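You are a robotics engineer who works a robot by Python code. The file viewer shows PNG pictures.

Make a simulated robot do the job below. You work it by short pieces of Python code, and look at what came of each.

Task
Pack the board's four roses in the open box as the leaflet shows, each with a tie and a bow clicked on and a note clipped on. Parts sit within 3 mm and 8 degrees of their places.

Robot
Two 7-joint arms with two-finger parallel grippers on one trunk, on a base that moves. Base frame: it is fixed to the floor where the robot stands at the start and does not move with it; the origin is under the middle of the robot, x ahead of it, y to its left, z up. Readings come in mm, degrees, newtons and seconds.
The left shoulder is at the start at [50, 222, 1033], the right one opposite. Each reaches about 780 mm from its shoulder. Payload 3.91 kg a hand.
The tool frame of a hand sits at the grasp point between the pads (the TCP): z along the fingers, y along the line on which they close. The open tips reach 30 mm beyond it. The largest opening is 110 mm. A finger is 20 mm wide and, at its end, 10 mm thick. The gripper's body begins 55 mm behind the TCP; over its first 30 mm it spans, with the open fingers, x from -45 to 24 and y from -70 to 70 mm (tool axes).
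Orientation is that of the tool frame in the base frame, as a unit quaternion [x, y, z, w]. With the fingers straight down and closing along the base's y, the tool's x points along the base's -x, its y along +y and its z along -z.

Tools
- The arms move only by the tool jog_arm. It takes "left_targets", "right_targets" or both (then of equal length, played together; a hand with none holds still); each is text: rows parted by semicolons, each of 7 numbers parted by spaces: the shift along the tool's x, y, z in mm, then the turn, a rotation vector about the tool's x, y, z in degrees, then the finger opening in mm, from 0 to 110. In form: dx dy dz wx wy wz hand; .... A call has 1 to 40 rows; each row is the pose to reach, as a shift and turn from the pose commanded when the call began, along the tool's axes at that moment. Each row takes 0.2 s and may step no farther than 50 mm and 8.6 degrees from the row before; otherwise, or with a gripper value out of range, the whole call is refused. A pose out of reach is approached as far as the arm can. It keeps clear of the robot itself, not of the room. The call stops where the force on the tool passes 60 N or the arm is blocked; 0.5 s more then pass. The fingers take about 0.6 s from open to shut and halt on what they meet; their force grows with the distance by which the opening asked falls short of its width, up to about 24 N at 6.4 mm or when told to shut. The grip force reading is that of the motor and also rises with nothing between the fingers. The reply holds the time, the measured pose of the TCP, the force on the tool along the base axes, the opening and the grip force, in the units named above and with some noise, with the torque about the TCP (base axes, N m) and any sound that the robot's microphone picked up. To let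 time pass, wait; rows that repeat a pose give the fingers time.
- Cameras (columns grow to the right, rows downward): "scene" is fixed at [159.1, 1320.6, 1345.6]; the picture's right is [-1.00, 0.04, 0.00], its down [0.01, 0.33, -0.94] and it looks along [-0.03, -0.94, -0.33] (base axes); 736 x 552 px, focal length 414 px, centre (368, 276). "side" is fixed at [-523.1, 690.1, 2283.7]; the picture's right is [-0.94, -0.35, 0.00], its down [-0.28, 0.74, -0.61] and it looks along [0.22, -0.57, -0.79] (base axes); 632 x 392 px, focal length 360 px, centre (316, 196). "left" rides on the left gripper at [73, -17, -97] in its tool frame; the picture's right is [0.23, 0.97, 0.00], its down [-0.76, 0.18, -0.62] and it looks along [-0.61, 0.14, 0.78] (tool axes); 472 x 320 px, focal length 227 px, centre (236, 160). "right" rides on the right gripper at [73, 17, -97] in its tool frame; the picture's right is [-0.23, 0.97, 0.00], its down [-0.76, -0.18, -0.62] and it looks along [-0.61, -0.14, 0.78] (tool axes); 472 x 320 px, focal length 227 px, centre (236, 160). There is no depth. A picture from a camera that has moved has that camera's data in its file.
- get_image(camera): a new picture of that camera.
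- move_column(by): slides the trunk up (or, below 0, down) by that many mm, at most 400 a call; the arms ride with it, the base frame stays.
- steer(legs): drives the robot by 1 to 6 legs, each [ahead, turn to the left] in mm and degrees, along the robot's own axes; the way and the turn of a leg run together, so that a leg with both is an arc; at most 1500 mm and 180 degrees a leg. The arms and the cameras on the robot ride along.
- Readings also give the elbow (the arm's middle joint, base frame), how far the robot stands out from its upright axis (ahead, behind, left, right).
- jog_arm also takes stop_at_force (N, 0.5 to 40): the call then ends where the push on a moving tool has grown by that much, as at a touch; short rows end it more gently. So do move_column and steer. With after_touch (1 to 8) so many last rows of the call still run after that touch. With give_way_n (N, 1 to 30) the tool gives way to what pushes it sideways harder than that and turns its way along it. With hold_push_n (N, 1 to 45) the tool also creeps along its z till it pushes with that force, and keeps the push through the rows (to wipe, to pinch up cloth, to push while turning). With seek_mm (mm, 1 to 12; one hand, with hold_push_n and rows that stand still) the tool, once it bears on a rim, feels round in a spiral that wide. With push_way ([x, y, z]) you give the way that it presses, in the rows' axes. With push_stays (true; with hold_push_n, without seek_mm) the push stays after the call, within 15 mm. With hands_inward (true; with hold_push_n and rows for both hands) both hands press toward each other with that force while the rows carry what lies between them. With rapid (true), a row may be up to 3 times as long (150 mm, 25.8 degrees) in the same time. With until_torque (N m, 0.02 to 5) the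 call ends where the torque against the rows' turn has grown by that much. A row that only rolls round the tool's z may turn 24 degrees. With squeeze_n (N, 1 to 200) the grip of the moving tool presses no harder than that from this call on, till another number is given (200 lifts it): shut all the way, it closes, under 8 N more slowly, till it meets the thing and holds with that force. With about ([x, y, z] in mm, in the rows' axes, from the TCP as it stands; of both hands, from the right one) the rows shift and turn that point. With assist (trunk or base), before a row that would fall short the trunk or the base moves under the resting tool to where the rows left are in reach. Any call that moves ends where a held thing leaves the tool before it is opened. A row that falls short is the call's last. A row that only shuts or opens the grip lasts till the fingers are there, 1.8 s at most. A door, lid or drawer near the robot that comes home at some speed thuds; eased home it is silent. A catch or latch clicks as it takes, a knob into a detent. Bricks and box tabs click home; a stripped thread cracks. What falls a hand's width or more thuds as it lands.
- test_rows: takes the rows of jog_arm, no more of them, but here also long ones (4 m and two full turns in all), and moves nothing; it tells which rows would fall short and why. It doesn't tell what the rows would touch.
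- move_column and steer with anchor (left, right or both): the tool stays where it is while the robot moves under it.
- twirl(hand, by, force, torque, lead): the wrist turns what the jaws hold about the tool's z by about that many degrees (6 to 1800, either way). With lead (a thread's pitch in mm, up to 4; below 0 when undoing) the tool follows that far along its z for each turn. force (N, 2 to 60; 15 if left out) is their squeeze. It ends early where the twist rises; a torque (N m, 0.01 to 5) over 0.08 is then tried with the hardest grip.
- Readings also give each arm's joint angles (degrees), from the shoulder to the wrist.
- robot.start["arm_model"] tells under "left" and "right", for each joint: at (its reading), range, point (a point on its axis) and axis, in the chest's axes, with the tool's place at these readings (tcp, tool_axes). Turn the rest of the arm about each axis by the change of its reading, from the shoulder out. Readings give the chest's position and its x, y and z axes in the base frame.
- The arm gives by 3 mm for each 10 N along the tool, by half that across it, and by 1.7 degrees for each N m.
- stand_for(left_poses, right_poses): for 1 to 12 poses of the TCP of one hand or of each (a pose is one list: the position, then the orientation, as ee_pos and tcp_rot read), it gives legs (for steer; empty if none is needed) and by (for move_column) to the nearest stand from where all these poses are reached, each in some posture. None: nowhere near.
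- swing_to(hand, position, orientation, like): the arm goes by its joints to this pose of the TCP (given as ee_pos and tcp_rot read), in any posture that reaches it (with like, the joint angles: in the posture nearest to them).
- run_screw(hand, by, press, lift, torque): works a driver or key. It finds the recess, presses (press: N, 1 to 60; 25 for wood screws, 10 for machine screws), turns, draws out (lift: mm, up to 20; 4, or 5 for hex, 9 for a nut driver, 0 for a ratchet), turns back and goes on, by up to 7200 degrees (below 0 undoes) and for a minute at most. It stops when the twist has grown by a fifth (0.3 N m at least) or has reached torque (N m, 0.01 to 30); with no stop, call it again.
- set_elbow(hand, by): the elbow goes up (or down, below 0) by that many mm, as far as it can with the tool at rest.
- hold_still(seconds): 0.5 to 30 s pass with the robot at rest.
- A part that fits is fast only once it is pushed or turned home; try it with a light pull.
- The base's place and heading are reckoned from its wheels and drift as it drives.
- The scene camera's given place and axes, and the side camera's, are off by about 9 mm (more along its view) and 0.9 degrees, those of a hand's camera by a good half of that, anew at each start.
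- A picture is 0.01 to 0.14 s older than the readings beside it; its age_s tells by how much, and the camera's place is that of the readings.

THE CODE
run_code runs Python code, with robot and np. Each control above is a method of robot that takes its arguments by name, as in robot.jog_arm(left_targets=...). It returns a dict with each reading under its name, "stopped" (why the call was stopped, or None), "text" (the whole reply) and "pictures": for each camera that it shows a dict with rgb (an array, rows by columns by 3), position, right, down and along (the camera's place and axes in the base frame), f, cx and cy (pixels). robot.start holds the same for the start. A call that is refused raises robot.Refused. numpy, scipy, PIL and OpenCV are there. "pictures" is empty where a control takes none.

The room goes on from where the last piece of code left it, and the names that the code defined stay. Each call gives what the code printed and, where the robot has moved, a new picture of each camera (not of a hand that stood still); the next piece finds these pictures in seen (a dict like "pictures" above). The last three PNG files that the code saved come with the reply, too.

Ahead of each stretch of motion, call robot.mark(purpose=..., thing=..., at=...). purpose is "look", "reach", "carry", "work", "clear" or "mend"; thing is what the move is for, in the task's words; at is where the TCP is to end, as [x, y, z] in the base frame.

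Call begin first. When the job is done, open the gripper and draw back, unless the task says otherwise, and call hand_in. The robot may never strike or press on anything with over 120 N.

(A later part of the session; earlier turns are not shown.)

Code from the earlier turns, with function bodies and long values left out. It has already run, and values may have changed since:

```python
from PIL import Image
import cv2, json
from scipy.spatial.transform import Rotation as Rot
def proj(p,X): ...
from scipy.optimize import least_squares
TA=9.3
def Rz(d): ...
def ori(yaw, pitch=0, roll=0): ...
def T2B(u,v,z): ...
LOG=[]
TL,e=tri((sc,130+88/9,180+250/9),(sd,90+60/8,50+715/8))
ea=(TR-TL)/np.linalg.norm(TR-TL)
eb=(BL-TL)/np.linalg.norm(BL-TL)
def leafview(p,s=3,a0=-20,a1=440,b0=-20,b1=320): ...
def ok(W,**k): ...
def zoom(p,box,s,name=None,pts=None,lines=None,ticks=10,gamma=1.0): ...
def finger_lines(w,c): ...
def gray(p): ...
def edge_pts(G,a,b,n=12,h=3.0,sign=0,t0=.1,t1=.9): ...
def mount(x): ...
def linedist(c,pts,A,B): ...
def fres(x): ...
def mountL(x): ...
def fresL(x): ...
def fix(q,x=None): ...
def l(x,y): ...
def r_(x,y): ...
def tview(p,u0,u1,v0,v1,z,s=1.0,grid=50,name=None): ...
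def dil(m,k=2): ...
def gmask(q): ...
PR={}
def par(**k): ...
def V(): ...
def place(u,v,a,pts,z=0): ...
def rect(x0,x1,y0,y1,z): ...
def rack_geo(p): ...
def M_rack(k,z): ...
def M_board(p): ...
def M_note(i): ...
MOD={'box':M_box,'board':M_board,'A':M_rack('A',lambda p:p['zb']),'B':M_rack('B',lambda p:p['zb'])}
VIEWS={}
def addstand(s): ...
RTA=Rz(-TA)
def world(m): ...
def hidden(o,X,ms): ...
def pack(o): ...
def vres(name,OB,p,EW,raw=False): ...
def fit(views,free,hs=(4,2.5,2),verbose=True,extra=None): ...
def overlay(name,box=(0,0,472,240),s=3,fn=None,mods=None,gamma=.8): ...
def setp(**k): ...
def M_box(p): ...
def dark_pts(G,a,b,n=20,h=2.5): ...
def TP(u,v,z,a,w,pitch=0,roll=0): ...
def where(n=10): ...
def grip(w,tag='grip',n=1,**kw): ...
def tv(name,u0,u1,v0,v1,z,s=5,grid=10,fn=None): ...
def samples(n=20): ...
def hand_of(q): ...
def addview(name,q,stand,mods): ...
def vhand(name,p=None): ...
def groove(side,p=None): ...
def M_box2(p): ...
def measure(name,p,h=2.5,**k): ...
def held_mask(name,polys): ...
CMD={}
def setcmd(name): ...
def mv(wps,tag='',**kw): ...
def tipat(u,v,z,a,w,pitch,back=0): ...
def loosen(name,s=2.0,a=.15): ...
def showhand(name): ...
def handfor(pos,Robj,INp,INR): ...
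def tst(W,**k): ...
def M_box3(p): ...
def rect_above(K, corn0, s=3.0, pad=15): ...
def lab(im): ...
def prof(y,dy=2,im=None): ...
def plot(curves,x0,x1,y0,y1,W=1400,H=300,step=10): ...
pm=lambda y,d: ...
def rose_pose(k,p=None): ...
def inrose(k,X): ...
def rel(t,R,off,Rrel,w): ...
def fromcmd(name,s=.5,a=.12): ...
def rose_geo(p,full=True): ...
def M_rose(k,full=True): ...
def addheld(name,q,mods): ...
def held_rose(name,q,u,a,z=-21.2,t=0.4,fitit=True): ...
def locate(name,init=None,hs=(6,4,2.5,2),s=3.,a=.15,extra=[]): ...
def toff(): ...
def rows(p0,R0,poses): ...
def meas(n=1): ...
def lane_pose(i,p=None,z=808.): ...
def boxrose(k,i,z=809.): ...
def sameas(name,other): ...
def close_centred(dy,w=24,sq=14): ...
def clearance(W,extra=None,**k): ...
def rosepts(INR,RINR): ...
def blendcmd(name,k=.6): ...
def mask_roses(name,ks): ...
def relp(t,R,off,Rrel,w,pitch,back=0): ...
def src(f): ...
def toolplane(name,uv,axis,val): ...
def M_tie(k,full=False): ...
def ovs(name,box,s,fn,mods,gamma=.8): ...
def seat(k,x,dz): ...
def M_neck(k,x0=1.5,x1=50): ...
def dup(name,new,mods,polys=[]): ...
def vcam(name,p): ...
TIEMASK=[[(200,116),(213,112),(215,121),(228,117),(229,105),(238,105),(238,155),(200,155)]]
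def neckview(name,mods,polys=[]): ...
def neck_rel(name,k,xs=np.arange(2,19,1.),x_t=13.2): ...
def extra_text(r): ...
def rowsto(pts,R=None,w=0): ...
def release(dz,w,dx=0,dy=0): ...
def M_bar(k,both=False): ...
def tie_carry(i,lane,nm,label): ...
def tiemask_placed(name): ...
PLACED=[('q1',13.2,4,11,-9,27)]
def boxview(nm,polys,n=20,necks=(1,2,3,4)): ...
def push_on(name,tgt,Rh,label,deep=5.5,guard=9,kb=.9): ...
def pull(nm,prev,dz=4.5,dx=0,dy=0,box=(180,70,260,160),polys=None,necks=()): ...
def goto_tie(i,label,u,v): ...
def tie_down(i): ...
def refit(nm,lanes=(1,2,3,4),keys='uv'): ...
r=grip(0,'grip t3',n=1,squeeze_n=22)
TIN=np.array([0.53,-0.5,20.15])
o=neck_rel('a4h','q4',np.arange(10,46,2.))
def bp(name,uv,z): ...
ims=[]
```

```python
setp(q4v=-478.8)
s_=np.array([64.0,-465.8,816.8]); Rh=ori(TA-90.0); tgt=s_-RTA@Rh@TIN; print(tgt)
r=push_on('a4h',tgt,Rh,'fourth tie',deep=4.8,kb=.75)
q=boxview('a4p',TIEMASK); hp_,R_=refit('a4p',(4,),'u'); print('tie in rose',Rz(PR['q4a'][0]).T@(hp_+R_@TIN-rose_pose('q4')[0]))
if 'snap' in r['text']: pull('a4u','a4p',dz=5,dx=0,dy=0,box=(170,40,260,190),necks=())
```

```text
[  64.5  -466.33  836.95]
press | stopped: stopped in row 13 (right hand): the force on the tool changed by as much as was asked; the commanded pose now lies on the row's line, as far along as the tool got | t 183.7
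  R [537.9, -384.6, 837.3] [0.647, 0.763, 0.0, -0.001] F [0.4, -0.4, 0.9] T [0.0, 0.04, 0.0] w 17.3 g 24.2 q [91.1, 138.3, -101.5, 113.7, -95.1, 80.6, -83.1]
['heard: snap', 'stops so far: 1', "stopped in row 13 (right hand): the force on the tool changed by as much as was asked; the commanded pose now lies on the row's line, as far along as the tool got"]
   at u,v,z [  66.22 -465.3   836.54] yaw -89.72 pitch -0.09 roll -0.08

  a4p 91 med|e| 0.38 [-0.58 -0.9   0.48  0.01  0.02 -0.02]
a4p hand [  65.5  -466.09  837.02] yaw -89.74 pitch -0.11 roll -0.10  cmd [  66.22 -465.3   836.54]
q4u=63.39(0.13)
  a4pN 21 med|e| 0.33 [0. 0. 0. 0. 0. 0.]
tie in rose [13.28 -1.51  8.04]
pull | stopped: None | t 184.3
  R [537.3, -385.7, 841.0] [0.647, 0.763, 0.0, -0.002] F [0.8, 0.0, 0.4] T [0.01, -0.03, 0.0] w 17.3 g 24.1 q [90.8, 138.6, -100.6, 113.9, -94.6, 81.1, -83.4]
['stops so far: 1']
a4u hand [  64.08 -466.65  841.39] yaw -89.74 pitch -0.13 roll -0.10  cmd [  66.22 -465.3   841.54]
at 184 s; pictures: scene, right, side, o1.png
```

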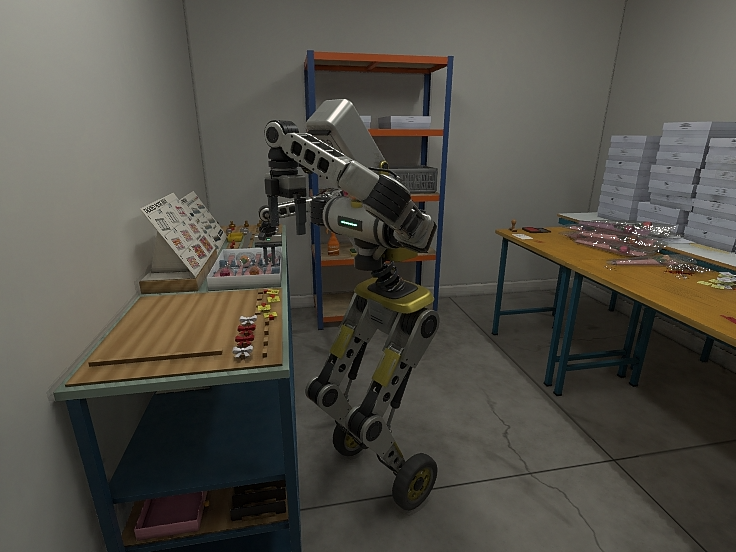

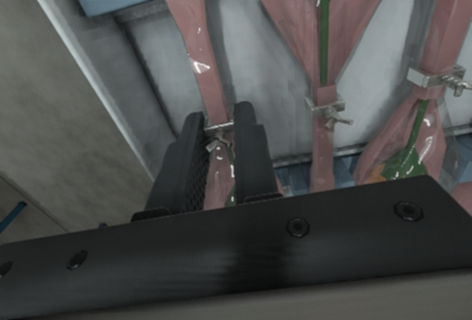

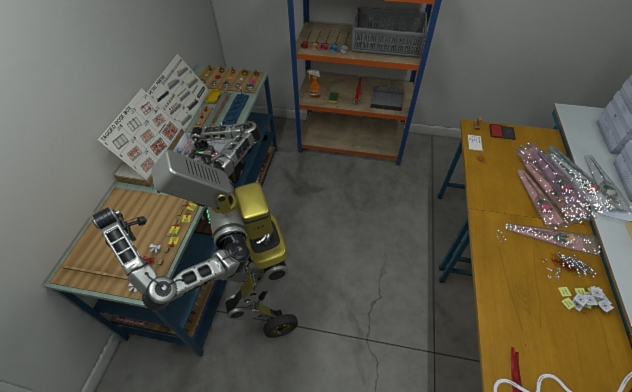

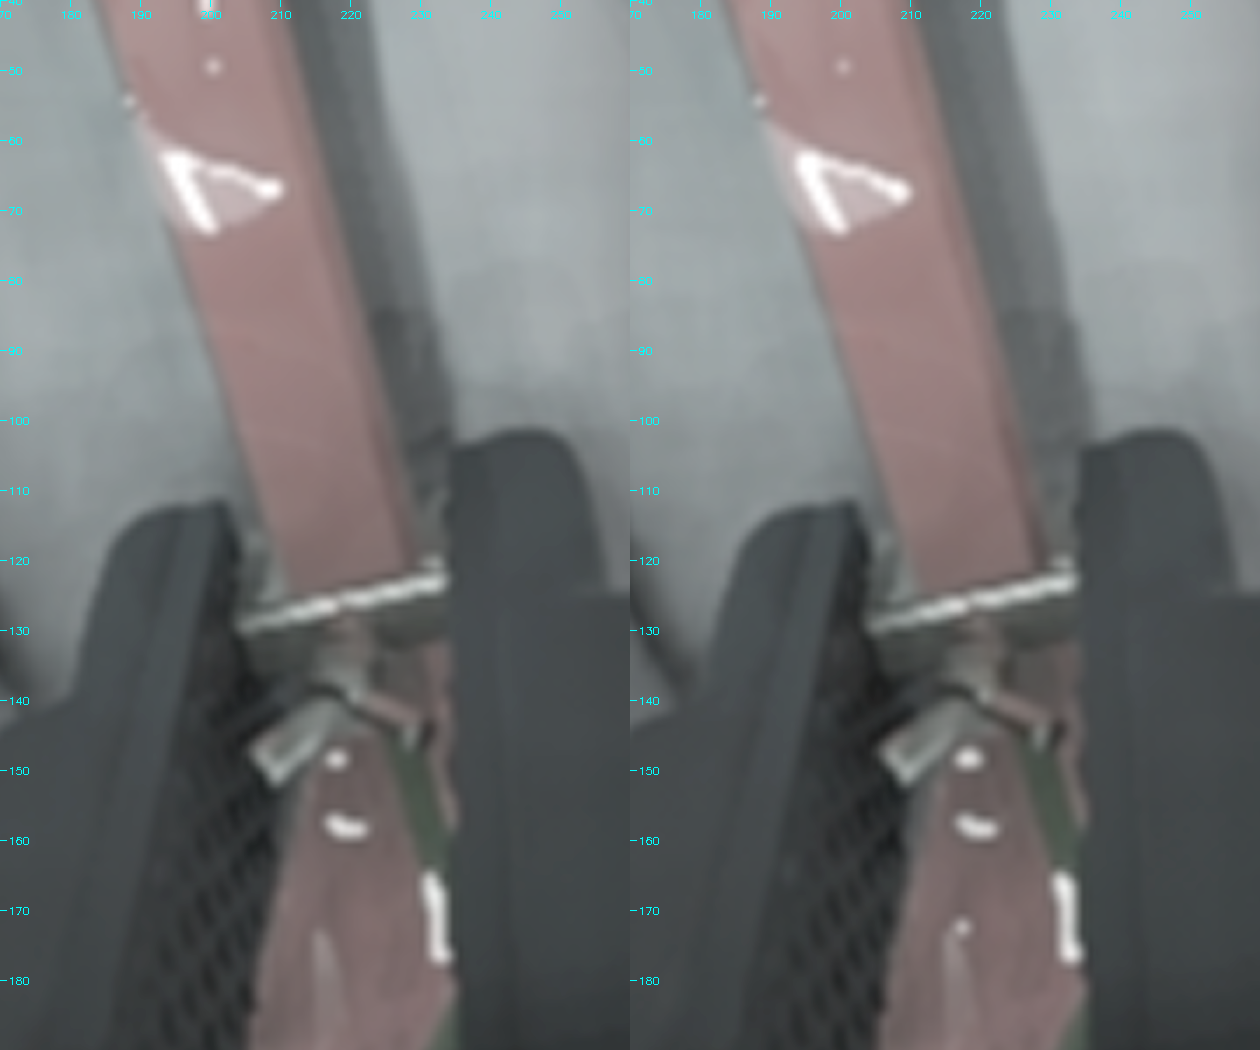

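```python
robot.mark(purpose='clear',thing='fourth tie',at=[float(x) for x in CMD['p']+[0,0,60]])
release(4.5,29,dx=0,dy=.4); PLACED.append(('q4',13.2,4,11,-9,27))
q=boxview('a4o',[],12); refit('a4o',(4,),'u'); overlay('a4o',(0,0,472,240),3,fn='o1.png',mods=['box','G','J','N1','N2','N3','N4'])
zoom(VIEWS['t0g']['q'],(262,35,392,150),9,'o2.png',gamma=.8)
zoom(VIEWS['t3h']['q'],(260,28,365,180),7,'o3.png',gamma=.8)
```

```text
release | stopped: None | t 185.2
  R [539.3, -385.8, 836.3] [0.649, 0.761, -0.001, 0.0] F [0.4, 0.1, 1.2] T [-0.03, -0.04, 0.03] w 29.1 g 0.1 q [90.9, 138.2, -101.4, 113.7, -95.0, 80.4, -82.8]
['right_mean force: [-0.11, -0.42, -0.05]', 'stops so far: 1']

  a4o 82 med|e| 0.36 [-1.13 -0.03  0.24  0.02  0.03 -0.01]
a4o hand [  65.44 -466.16  837.22] yaw -90.09 pitch 0.02 roll -0.07  cmd [  66.62 -465.3   837.04]
q4u=63.34(0.15)
  a4oN 18 med|e| 0.34 [0. 0. 0. 0. 0. 0.]
at 185 s; pictures: scene, right, side, o1.png, o2.png, o3.png
```

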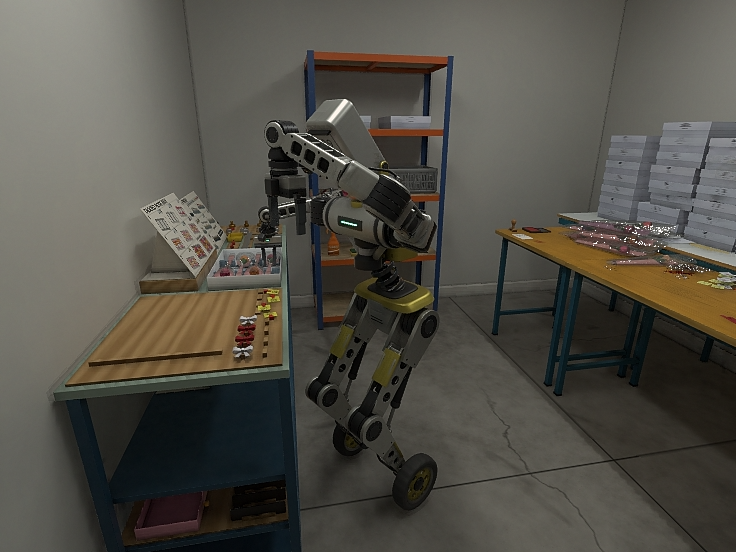

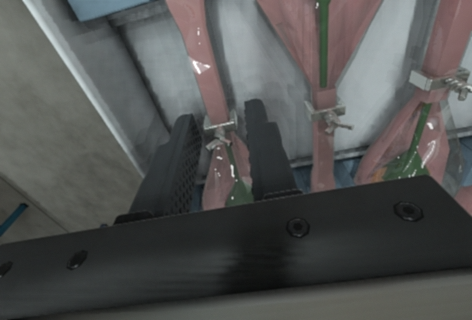

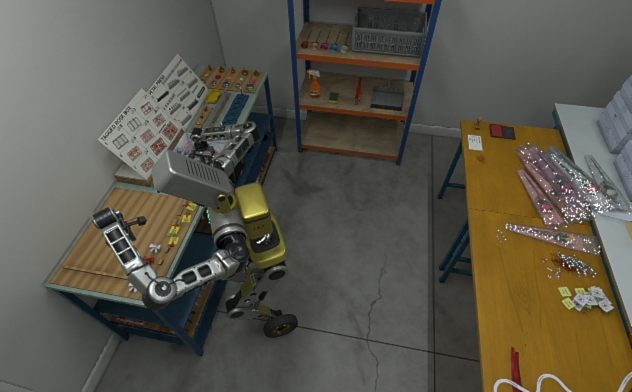

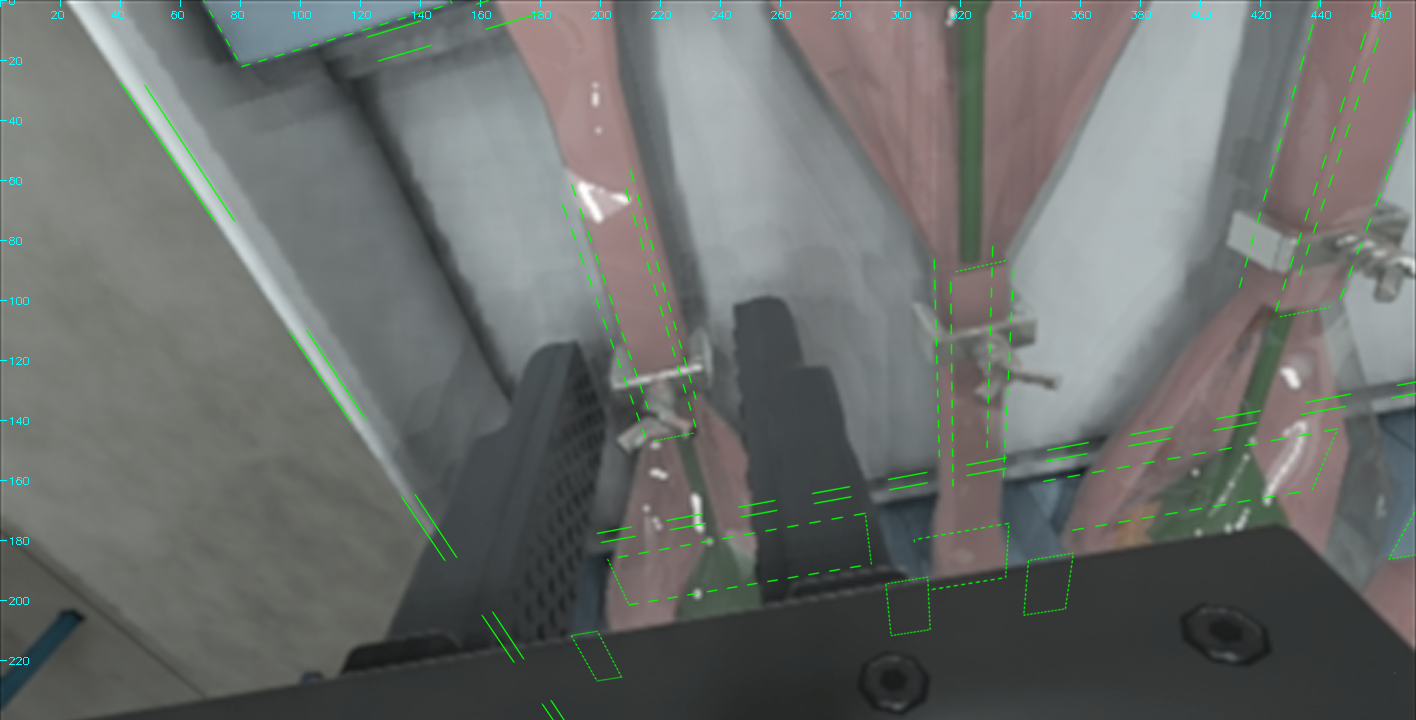

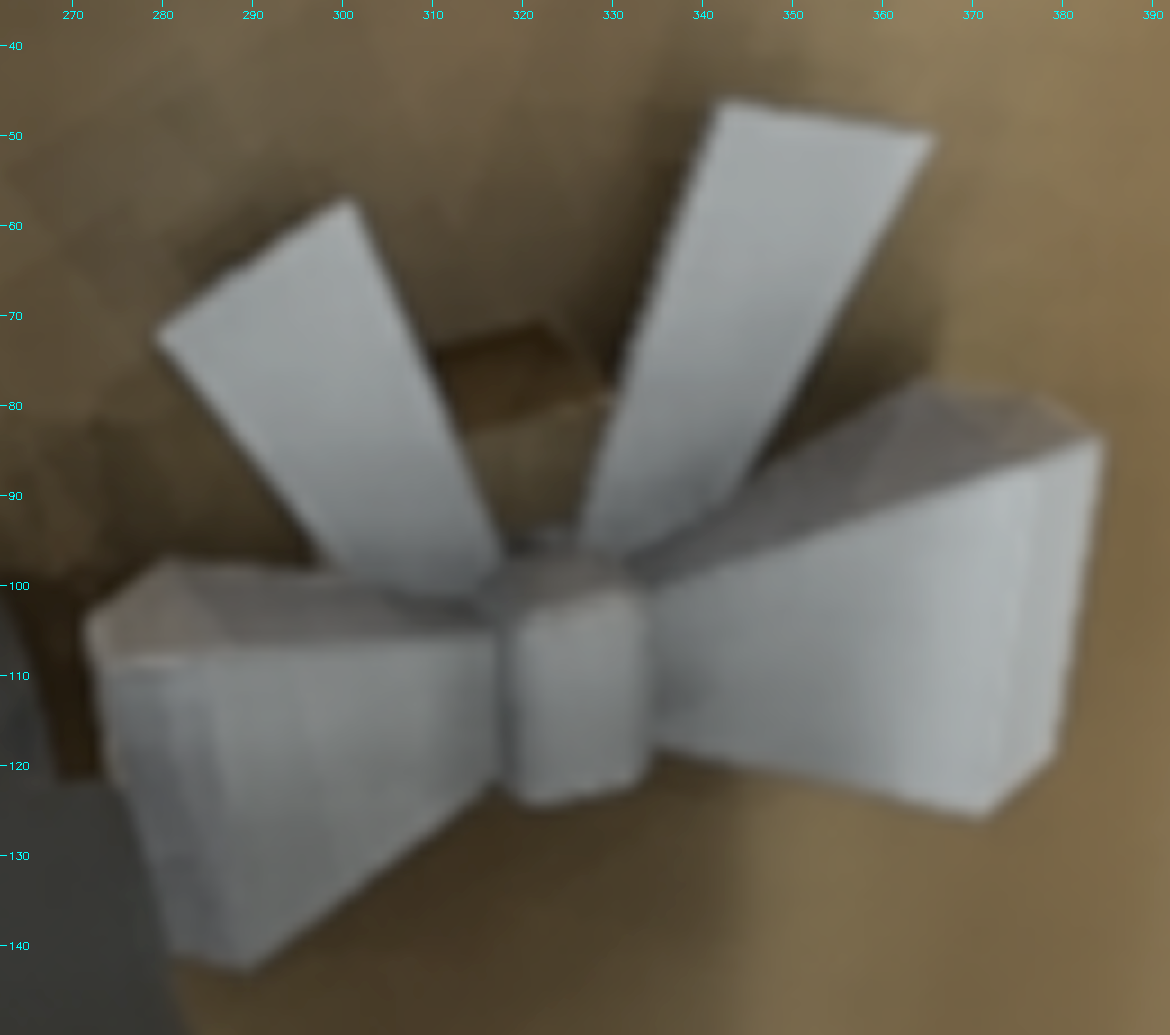

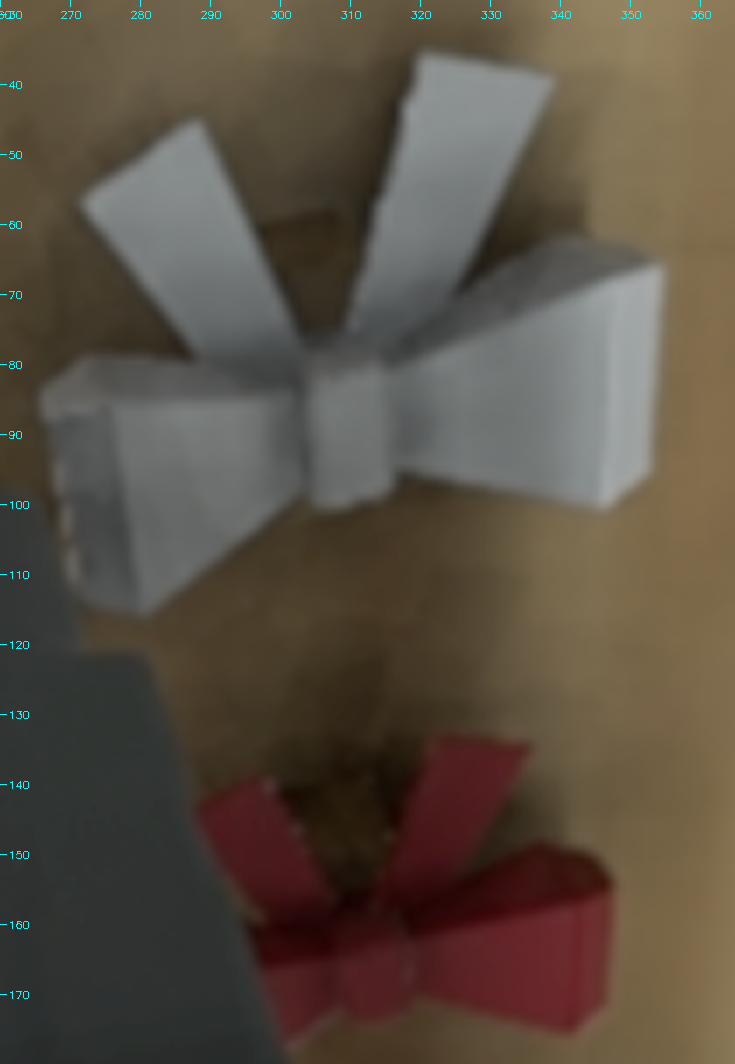

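```python
setp(q4u=64.6,q4a=88.8)
BP=dict(yr=4,xr=4.5,zr1=808,zr0=802,yb=21,xb=11,zb1=812,zb0=800,yt=26,xt=9.5,zt1=808,zt0=802,xk=6,yk=3.7,zk=810,xi=27,yi=8.5,xo=22.5,yo=18.5,zta=803,u=109.5,v=75,a=90)
def bowpts(b):
    # local x toward tails (+v), local y = -u ; left in picture = +y
    P={}
    for s,n in((1,'L'),(-1,'R')):
        P[n+'ti']=[b['xi'],s*b['yi'],b['zta']]; P[n+'to']=[b['xo'],s*b['yo'],b['zta']]
        for sx,m in((1,'n'),(-1,'f')):
            for zz,t in(('1','t'),('0','b')):
                P[n+m+t+'T']=[sx*b['xt'],s*b['yt'],b['zt'+zz]]; P[n+m+t+'B']=[sx*b['xb'],s*b['yb'],b['zb'+zz]]; P[n+m+t+'R']=[sx*b['xr'],s*b['yr'],b['zr'+zz]]
            P[n+m+'K']=[sx*b['xk'],s*b['yk'],b['zk']]
    return {k:Rz(b['a'])@np.array(v_,float)+[b['u'],b['v'],0] for k,v_ in P.items()}
OBS={'t0h':dict(Lti=(294.2,41.3),Lto=(277,53.3),Rti=(325.2,32.7),Rto=(344.3,35.8),RntT=(359,62),RftT=(356.5,92.5),RftB=(349.7,97.7),RnbB=(344,58.8),RntB=(351,65),RftR=(321,91.5),RntR=(320,77.5),LntB=(281.8,81.5),LftB=(285.3,112.2),LnbB=(277.5,74.7),LnbT=(271,80),LntT=(273,83),LftT=(276.5,110.5),LnK=(308.5,79),RnK=(320,76.5),RfK=(320.3,94.8),LfK=(309.7,97.5)),
't0g':dict(Lti=(301,56.7),Lto=(279,72.5),Rti=(342,45.8),Rto=(366,49.7),RntT=(384.7,83.3),RftT=(379.3,118.7),RftB=(371.3,126),RnbB=(364.5,76.8),RntB=(376.5,86.5),RftR=(334,118),RntR=(334,100.5),LntB=(284,108),LftB=(289.5,143.2),LnbB=(280.5,96.8),LnbT=(271.3,103.7),LntT=(273,109.5),LftT=(281,141.5),LnK=(319.5,104.5),RnK=(333,100.5),RfK=(333,121.7),LfK=(320.5,124.7),RnbT=(377,78.7))}
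ks=list(BP); x0=np.array([BP[k] for k in ks],float)
def f(x):
    P=bowpts(dict(zip(ks,x))); r=[]
    for n,o in OBS.items():
        c=vcam(n,V()); r.append((proj(c,np.array([P[k] for k in o]))-np.array(list(o.values()))).ravel())
    return np.concatenate(r+[(x-x0)*.05])
s=least_squares(f,x0); BP=dict(zip(ks,s.x)); print({k:round(float(v_),1) for k,v_ in BP.items()},np.std(s.fun))
```

```text
{'yr': 4.3, 'xr': 4.9, 'zr1': 804.6, 'zr0': 802.0, 'yb': 20.6, 'xb': 10.5, 'zb1': 810.7, 'zb0': 798.3, 'yt': 25.6, 'xt': 9.5, 'zt1': 807.9, 'zt0': 801.0, 'xk': 6.0, 'yk': 3.3, 'zk': 806.5, 'xi': 28.3, 'yi': 9.0, 'xo': 23.9, 'yo': 19.7, 'zta': 799.7, 'u': 109.7, 'v': 74.3, 'a': 91.2} 0.4360350911183339
at 185 s; pictures: none, as the robot has not moved
```

```python
print(TL,ea,eb)
def leafv(name,s=4,a0=-20,a1=440,b0=-20,b1=320):
    c=dict(vcam(name,V())); Rb=Rz(TA)
    c2=dict(c,position=T2B(*c['position']),right=Rb@c['right'],down=Rb@c['down'],along=Rb@c['along'])
    return leafview(c2,s,a0,a1,b0,b1)
Image.fromarray(leafv('a1h',5,60,330,170,310)).save('o1.png')
Image.fromarray(leafview(fix(LOG[7]),5,60,330,170,310)).save('o2.png')
```

```text
[ 891.64 -122.64 1096.44] [ 0.14 -0.99 -0.01] [-0.48 -0.1  -0.87]
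at 185 s; pictures: o1.png, o2.png
```

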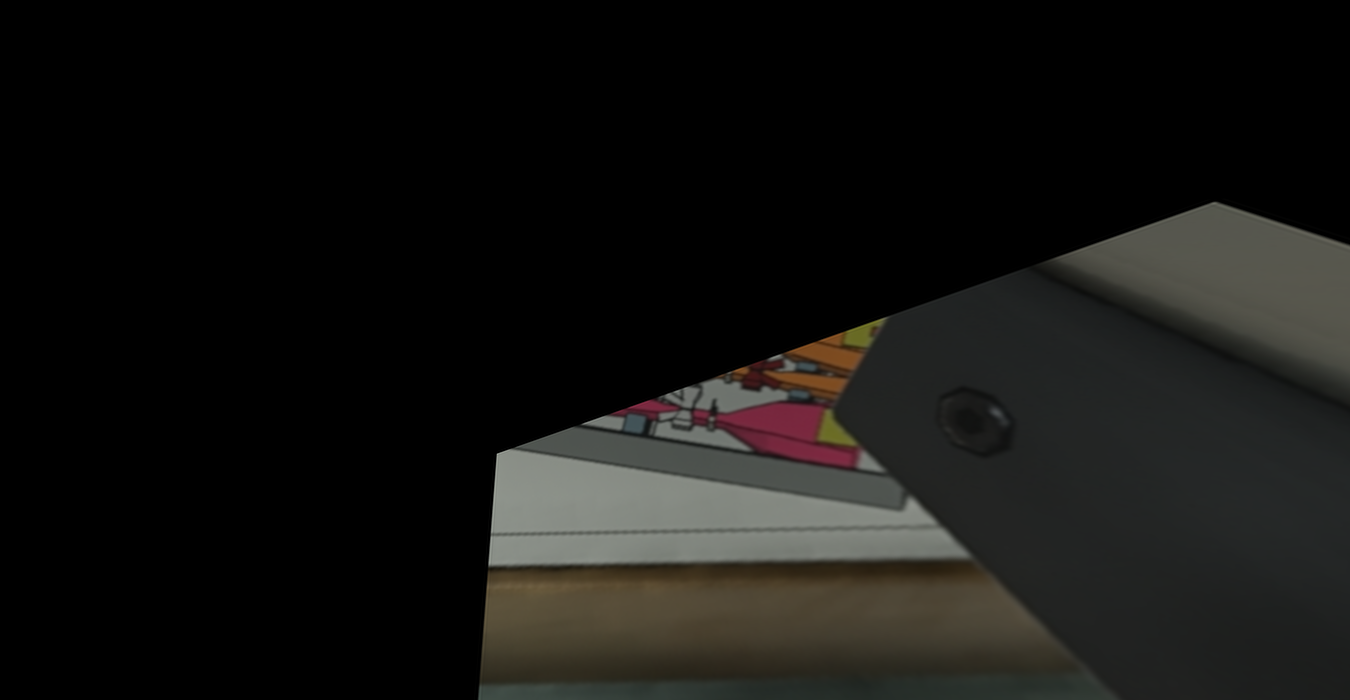

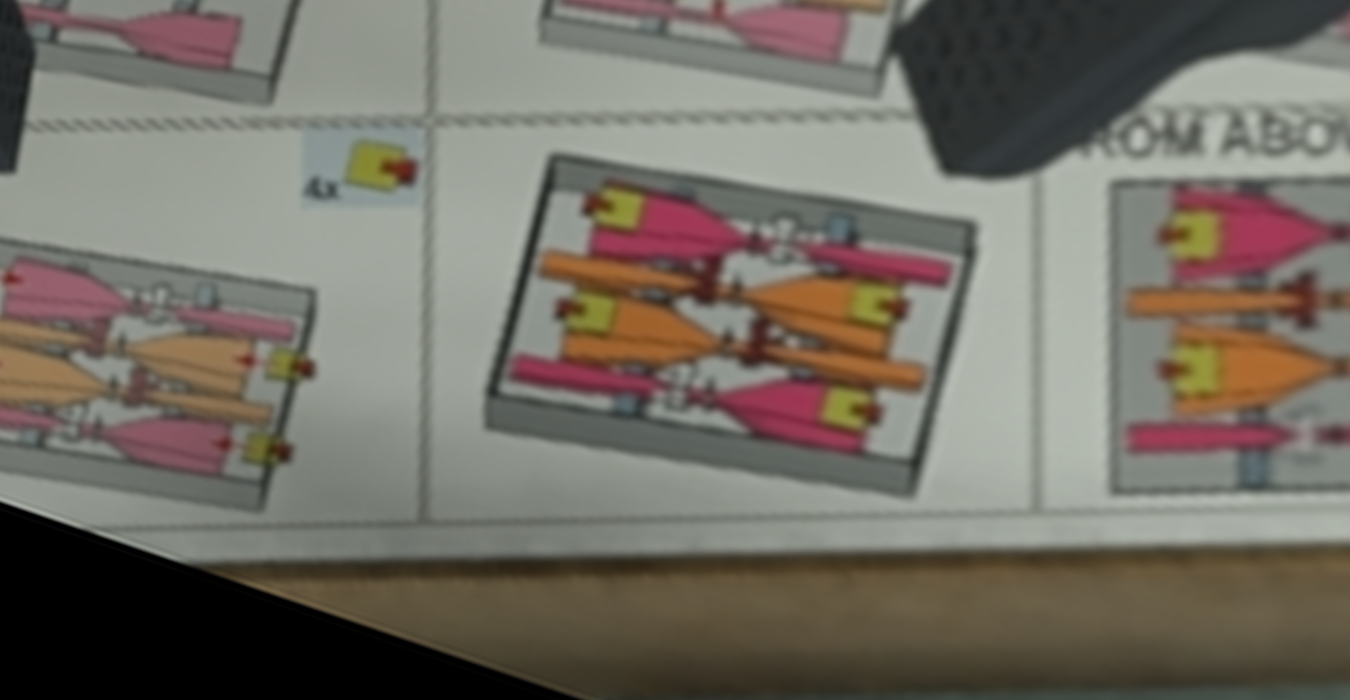

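```python
im=leafv('a1h',20,178,242,234,268); im=(255*(im/255.)**.7).astype(np.uint8)
for a in range(180,242,5):
    cv2.line(im,(int((a-178)*20),0),(int((a-178)*20),8),(0,255,0),1); cv2.putText(im,str(a),(int((a-178)*20)-12,22),0,.4,(0,255,0),1)
for b in range(235,268,5):
    cv2.line(im,(0,int((b-234)*20)),(8,int((b-234)*20)),(0,255,0),1); cv2.putText(im,str(b),(10,int((b-234)*20)+4),0,.4,(0,255,0),1)
Image.fromarray(im).save('o1.png')
zoom(VIEWS['a1h']['q'],(400,70,472,200),9,'o2.png',gamma=.7)
```

```text
at 185 s; pictures: o1.png, o2.png
```

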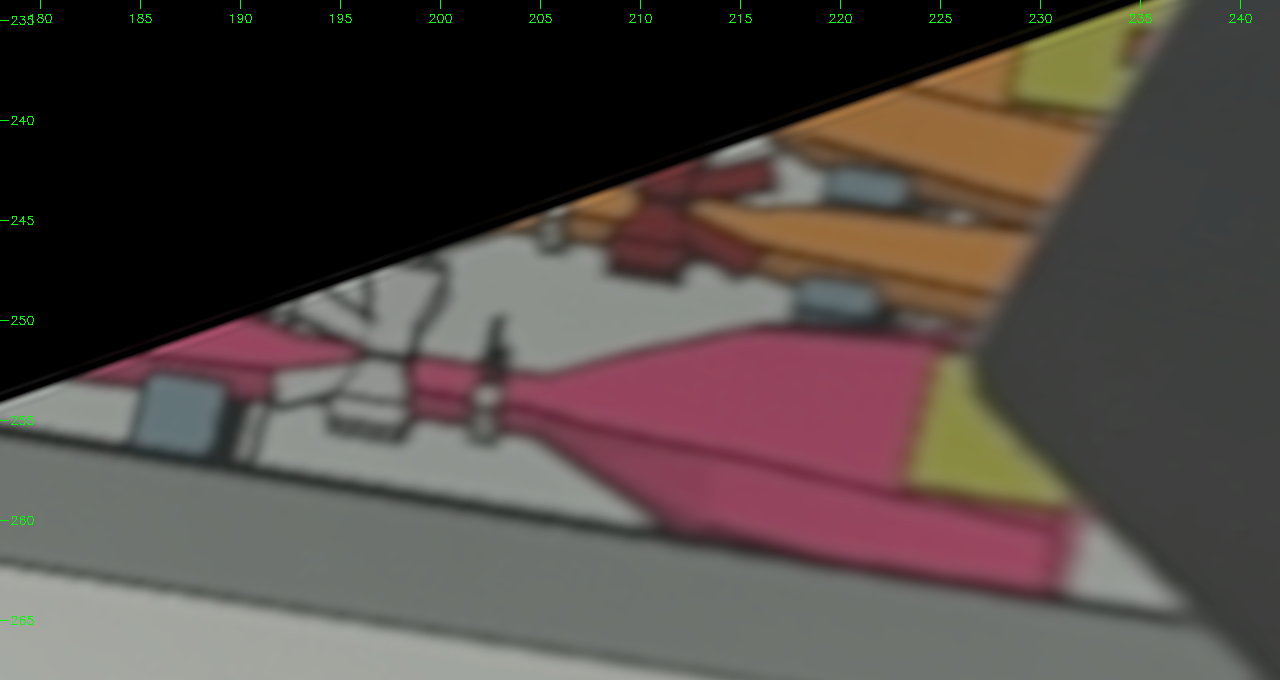

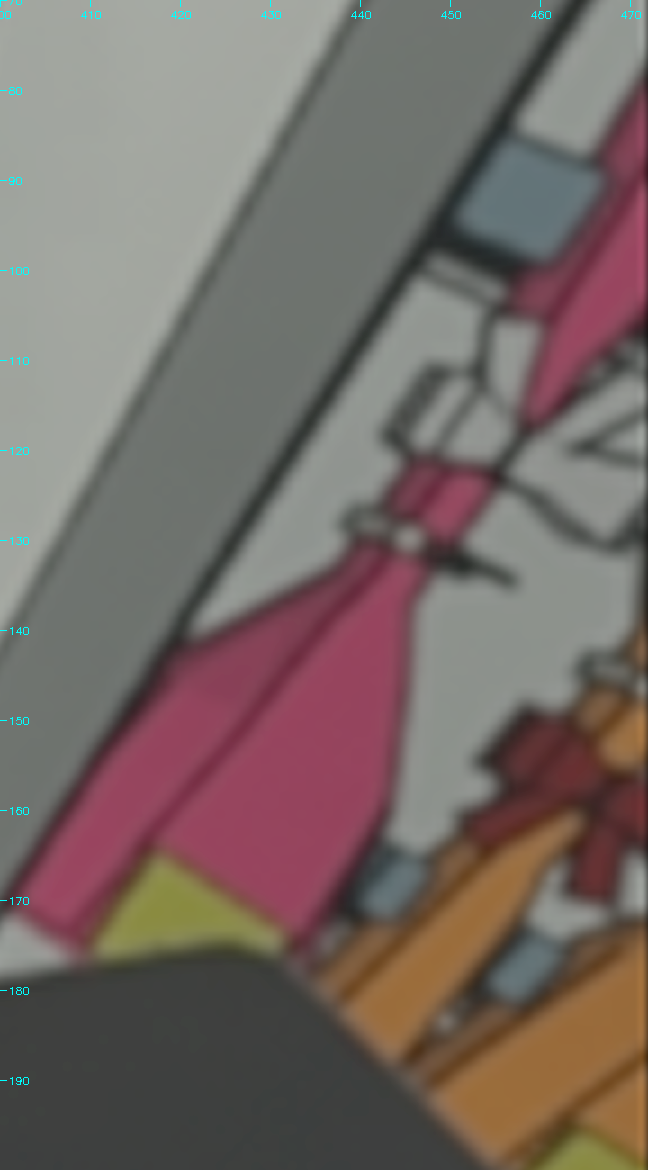

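```python
p=V(); print({k:round(p[k],1) for k in ['bL','bW','zr','zt','bt','g','gi','gw','gh','ft','w','H','hb','hn','s0','s1','s2','s3','s4','s5','s6','s7','s8','zf','Gu','Gv','Ga','Ju','Jv','Ja']})
m=MOD['G'](p); Ew,R,t=world(m); print(np.round(Ew-[p['bu'],p['bv'],0],1).reshape(-1,6))
m=MOD['J'](p); Ew,R,t=world(m); print(np.round(Ew-[p['bu'],p['bv'],0],1).reshape(-1,6)[:40])
for n in ['a1s','a1u']:
    zoom(VIEWS[n]['q'],(380,40,472,200),7,'o_%s.png'%n,gamma=.7)
```

```text
{'bL': 199.9, 'bW': 134.9, 'zr': 831.9, 'zt': 777.3, 'bt': 2.6, 'g': 75.2, 'gi': 11.4, 'gw': 3.7, 'gh': 4.2, 'ft': 2.5, 'w': 10.1, 'H': 33.5, 'hb': 7.8, 'hn': 20.6, 's0': -130.7, 's1': -98.8, 's2': -75.4, 's3': -65.7, 's4': 7.5, 's5': 17.5, 's6': 40.8, 's7': 50.7, 's8': 123.7, 'zf': 780.7, 'Gu': 152.6, 'Gv': -542.7, 'Ga': 179.8, 'Ju': 152.2, 'Jv': -393.2, 'Ja': -0.2}
[[ 131.8  -65.1  814.2   99.8  -65.   814.2]
 [  99.8  -65.   814.2   99.7  -85.2  814.2]
 [  99.7  -85.2  814.2  131.7  -85.3  814.2]
 [ 131.7  -85.3  814.2  131.8  -65.1  814.2]
 [  99.8  -65.   801.3   76.4  -65.   801.3]
 [  76.4  -65.   801.3   76.4  -85.1  801.3]
 [  76.4  -85.1  801.3   99.7  -85.2  801.3]
 [  99.7  -85.2  801.3   99.8  -65.   801.3]
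 [  76.4  -65.   814.2   66.7  -64.9  814.2]
 [  66.7  -64.9  814.2   66.7  -85.1  814.2]
 [  66.7  -85.1  814.2   76.4  -85.1  814.2]
 [  76.4  -85.1  814.2   76.4  -65.   814.2]
 [  66.7  -64.9  788.5   -6.4  -64.7  788.5]
 [  -6.4  -64.7  788.5   -6.5  -84.8  788.5]
 [  -6.5  -84.8  788.5   66.7  -85.1  788.5]
 [  66.7  -85.1  788.5   66.7  -64.9  788.5]
 [  -6.4  -64.7  814.2  -16.5  -64.7  814.2]
 [ -16.5  -64.7  814.2  -16.6  -84.8  814.2]
 [ -16.6  -84.8  814.2   -6.5  -84.8  814.2]
 [  -6.5  -84.8  814.2   -6.4  -64.7  814.2]
 [ -16.5  -64.7  801.3  -39.8  -64.6  801.3]
 [ -39.8  -64.6  801.3  -39.8  -84.7  801.3]
 [ -39.8  -84.7  801.3  -16.6  -84.8  801.3]
 [ -16.6  -84.8  801.3  -16.5  -64.7  801.3]
 [ -39.8  -64.6  814.2  -49.7  -64.6  814.2]
 [ -49.7  -64.6  814.2  -49.7  -84.7  814.2]
 [ -49.7  -84.7  814.2  -39.8  -84.7  814.2]
 [ -39.8  -84.7  814.2  -39.8  -64.6  814.2]
 [ -49.7  -64.6  788.5 -122.6  -64.3  788.5]
 [-122.6  -64.3  788.5 -122.7  -84.5  788.5]
 [-122.7  -84.5  788.5  -49.7  -84.7  788.5]
 [ -49.7  -84.7  788.5  -49.7  -64.6  788.5]
 [-122.6  -64.3  814.2 -129.7  -64.3  814.2]
 [-129.7  -64.3  814.2 -129.8  -84.5  814.2]
 [-129.8  -84.5  814.2 -122.7  -84.5  814.2]
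 [-122.7  -84.5  814.2 -122.6  -64.3  814.2]]
[[-130.2   65.2  814.2  -98.2   65.   814.2]
 [ -98.2   65.   814.2  -98.2   85.2  814.2]
 [ -98.2   85.2  814.2 -130.1   85.3  814.2]
 [-130.1   85.3  814.2 -130.2   65.2  814.2]
 [ -98.2   65.   801.3  -74.9   64.9  801.3]
 [ -74.9   64.9  801.3  -74.8   85.1  801.3]
 [ -74.8   85.1  801.3  -98.2   85.2  801.3]
 [ -98.2   85.2  801.3  -98.2   65.   801.3]
 [ -74.9   64.9  814.2  -65.2   64.9  814.2]
 [ -65.2   64.9  814.2  -65.1   85.   814.2]
 [ -65.1   85.   814.2  -74.8   85.1  814.2]
 [ -74.8   85.1  814.2  -74.9   64.9  814.2]
 [ -65.2   64.9  788.5    8.    64.6  788.5]
 [   8.    64.6  788.5    8.1   84.7  788.5]
 [   8.1   84.7  788.5  -65.1   85.   788.5]
 [ -65.1   85.   788.5  -65.2   64.9  788.5]
 [   8.    64.6  814.2   18.1   64.5  814.2]
 [  18.1   64.5  814.2   18.2   84.7  814.2]
 [  18.2   84.7  814.2    8.1   84.7  814.2]
 [   8.1   84.7  814.2    8.    64.6  814.2]
 [  18.1   64.5  801.3   41.3   64.4  801.3]
 [  41.3   64.4  801.3   41.4   84.6  801.3]
 [  41.4   84.6  801.3   18.2   84.7  801.3]
 [  18.2   84.7  801.3   18.1   64.5  801.3]
 [  41.3   64.4  814.2   51.2   64.4  814.2]
 [  51.2   64.4  814.2   51.3   84.5  814.2]
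 [  51.3   84.5  814.2   41.4   84.6  814.2]
 [  41.4   84.6  814.2   41.3   64.4  814.2]
 [  51.2   64.4  788.5  124.2   64.1  788.5]
 [ 124.2   64.1  788.5  124.3   84.2  788.5]
 [ 124.3   84.2  788.5   51.3   84.5  788.5]
 [  51.3   84.5  788.5   51.2   64.4  788.5]
 [ 124.2   64.1  814.2  131.3   64.   814.2]
 [ 131.3   64.   814.2  131.3   84.2  814.2]
 [ 131.3   84.2  814.2  124.3   84.2  814.2]
 [ 124.3   84.2  814.2  124.2   64.1  814.2]]
at 185 s; pictures: o_a1s.png, o_a1u.png
```

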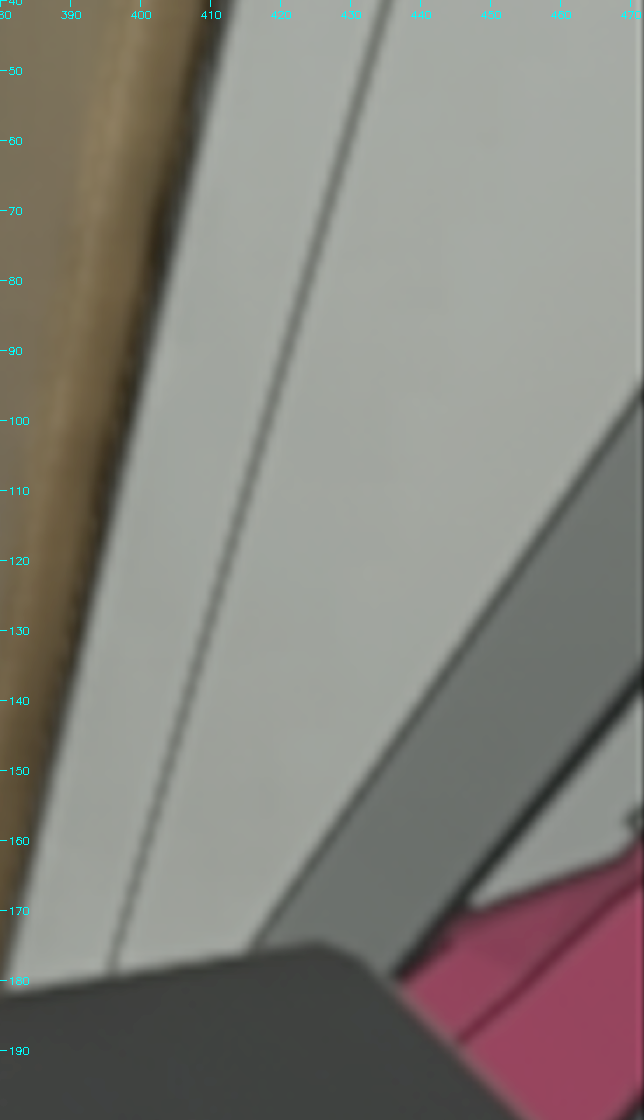

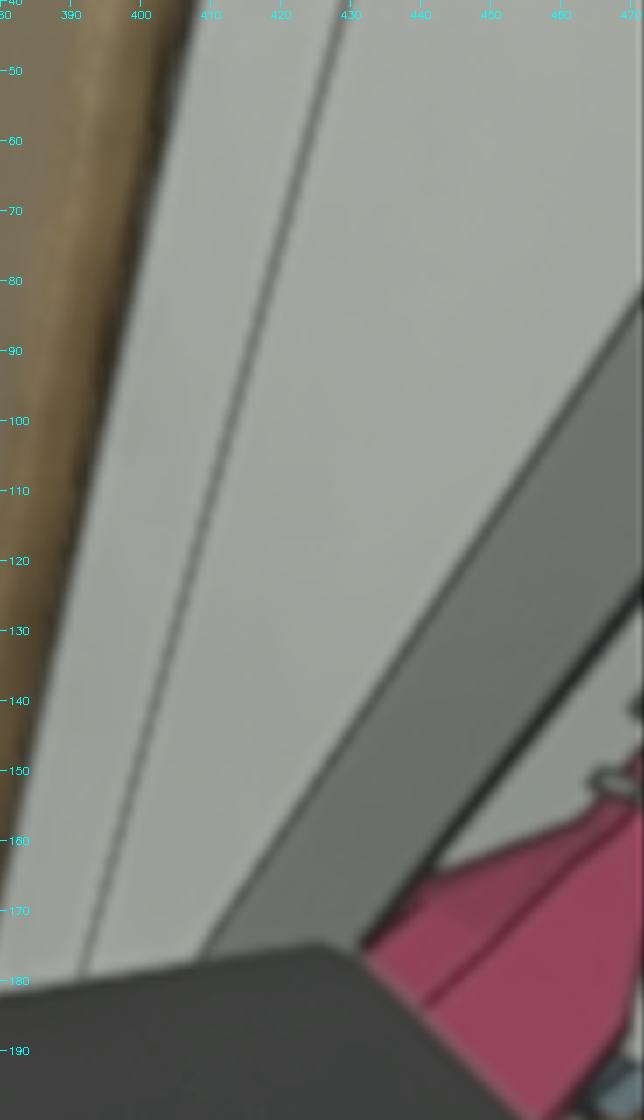

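```python
Z0=797.5
for k in ['yr','xr','yb','xb','yt','xt','xk','yk','xi','yi','xo','yo']: par(**{'W'+k:(BP[k],.7)})
for k in ['zr1','zr0','zb1','zb0','zt1','zt0','zk','zta']: par(**{'W'+k:(BP[k]-Z0,1.)})
par(Wyri=(2.8,1.5),Wyro=(11.3,1.5),Wztr=(3,1.5)); setp(Wzr0=2.5)
def M_bow(k,full=False):
    def f(p):
        b={n[1:]:p[n] for n in p if n[0]=='W'}; ed=[];sd=[]; X=np.array([1.,0,0])
        for s in(1,-1):
            ti=[b['xi'],s*b['yi'],b['zta']]; to=[b['xo'],s*b['yo'],b['zta']]
            ed+=[(ti,to),(ti,[11,s*b['yri'],b['ztr']]),(to,[12,s*b['yro'],b['ztr']])]; sd+=[None]*3
            for sx in(1,-1):
                R1=[sx*b['xr'],s*b['yr'],b['zr1']]; B1=[sx*b['xb'],s*b['yb'],b['zb1']]; T1=[sx*b['xt'],s*b['yt'],b['zt1']]
                R0=np.array([sx*b['xr'],s*b['yr'],b['zr0']]); B0=np.array([sx*b['xb'],s*b['yb'],b['zb0']]); T0=[sx*b['xt'],s*b['yt'],b['zt0']]
                ed+=[(R1,B1),(B1,T1),(R0*.4+B0*.6,B0),(B0,T0)]; sd+=[None,None,sx*X,sx*X]
                ed+=[([sx*b['xk'],0,b['zk']],[sx*b['xk'],s*b['yk'],b['zk']])]; sd+=[-sx*X]
            ed+=[([-b['xt'],s*b['yt'],b['zt1']],[b['xt'],s*b['yt'],b['zt1']]),([-b['xt'],s*b['yt'],b['zt0']],[b['xt'],s*b['yt'],b['zt0']])]; sd+=[np.array([0,-s,0.]),np.array([0,s,0.])]
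        return dict(pose=(p[k+'u'],p[k+'v'],p[k+'a'],p.get(k+'z',Z0),Rot.from_euler('YX',[p.get(k+'t',0),p.get(k+'r',0)],degrees=True).as_matrix()),ed=ed,bx=[],side=sd)
    return f
for i in range(4):
    par(**{'b%du'%i:(109.7-1.03*i,2),'b%dv'%i:(74.5+65.3*i,2),'b%da'%i:(91,2)}); MOD['b%d'%i]=M_bow('b%d'%i)
vs=[]
for i in range(4):
    for s in 'hg':
        n='t%d%s'%(i,s); VIEWS[n]['mods']=[m for m in VIEWS[n]['mods'] if m[0]!='b' or m=='board']+['b%d'%i]+(['b%d'%(i-1)] if i and s=='h' else []); vs.append(n)
OB=fit(vs,['b[0-3][uva]'],hs=(3,2),verbose=False)
OB=fit(vs,['b[0-3][uva]','W.*','t[0-3][hg]_.','t[0-3][uv]','k[0-3][uv]'],hs=(2,1.5,1.5))
ovs('t0g',(262,35,392,150),8,'o1.png',['b0']); ovs('t2h',(255,28,365,180),7,'o2.png',['b2','b1'])
```

```text
t0u=53.75(0.16) t0v=74.08(0.17) k0u=53.25(0.11) k0v=74.28(0.16) t1u=52.89(0.14) t1v=139.51(0.19) k1u=52.20(0.13) k1v=139.77(0.17) t2u=51.79(0.15) t2v=205.06(0.18) k2u=51.21(0.11) k2v=205.14(0.15) t3u=50.97(0.15) t3v=270.21(0.13) k3u=50.25(0.14) k3v=270.38(0.11) Wyr=4.10(0.65) Wxr=4.62(0.23) Wyb=20.11(0.23) Wxb=9.99(0.09) Wyt=25.38(0.09) Wxt=8.72(0.19) Wxk=6.57(0.36) Wyk=3.31(0.70) Wxi=27.36(0.13) Wyi=8.99(0.08) Wxo=23.23(0.13) Wyo=19.49(0.09) Wzr1=8.88(0.32) Wzr0=2.42(0.80) Wzb1=14.23(0.24) Wzb0=2.00(0.35) Wzt1=10.89(0.28) Wzt0=4.05(0.52) Wzk=9.60(0.60) Wzta=2.83(0.28) Wyri=3.44(0.10) Wyro=13.43(0.14) Wztr=2.95(0.34) b0u=108.89(0.15) b0v=74.93(0.21) b0a=90.83(0.12) b1u=107.75(0.14) b1v=140.13(0.21) b1a=90.63(0.14) b2u=106.76(0.15) b2v=205.54(0.19) b2a=90.65(0.15) b3u=106.00(0.15) b3v=271.00(0.14) b3a=90.88(0.12)
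  t0h 148 med|e| 0.15 [ 0.24 -0.46 -0.9  -0.01  0.   -0.  ]
  t0g 155 med|e| 0.19 [ 0.58 -1.03 -1.22  0.02  0.03 -0.05]
  t1h 159 med|e| 0.19 [ 1.17  0.04  0.11  0.03  0.   -0.04]
  t1g 149 med|e| 0.19 [ 0.81 -0.15 -0.64 -0.03  0.01  0.06]
  t2h 159 med|e| 0.17 [ 0.21  0.58  0.31 -0.03 -0.06  0.01]
  t2g 150 med|e| 0.20 [ 0.61  0.31 -0.28 -0.01 -0.   -0.01]
  t3h 184 med|e| 0.12 [ 0.11  0.86 -0.23 -0.   -0.03  0.  ]
  t3g 181 med|e| 0.15 [ 1.    0.54 -1.06  0.    0.07  0.05]
at 185 s; pictures: o1.png, o2.png
```

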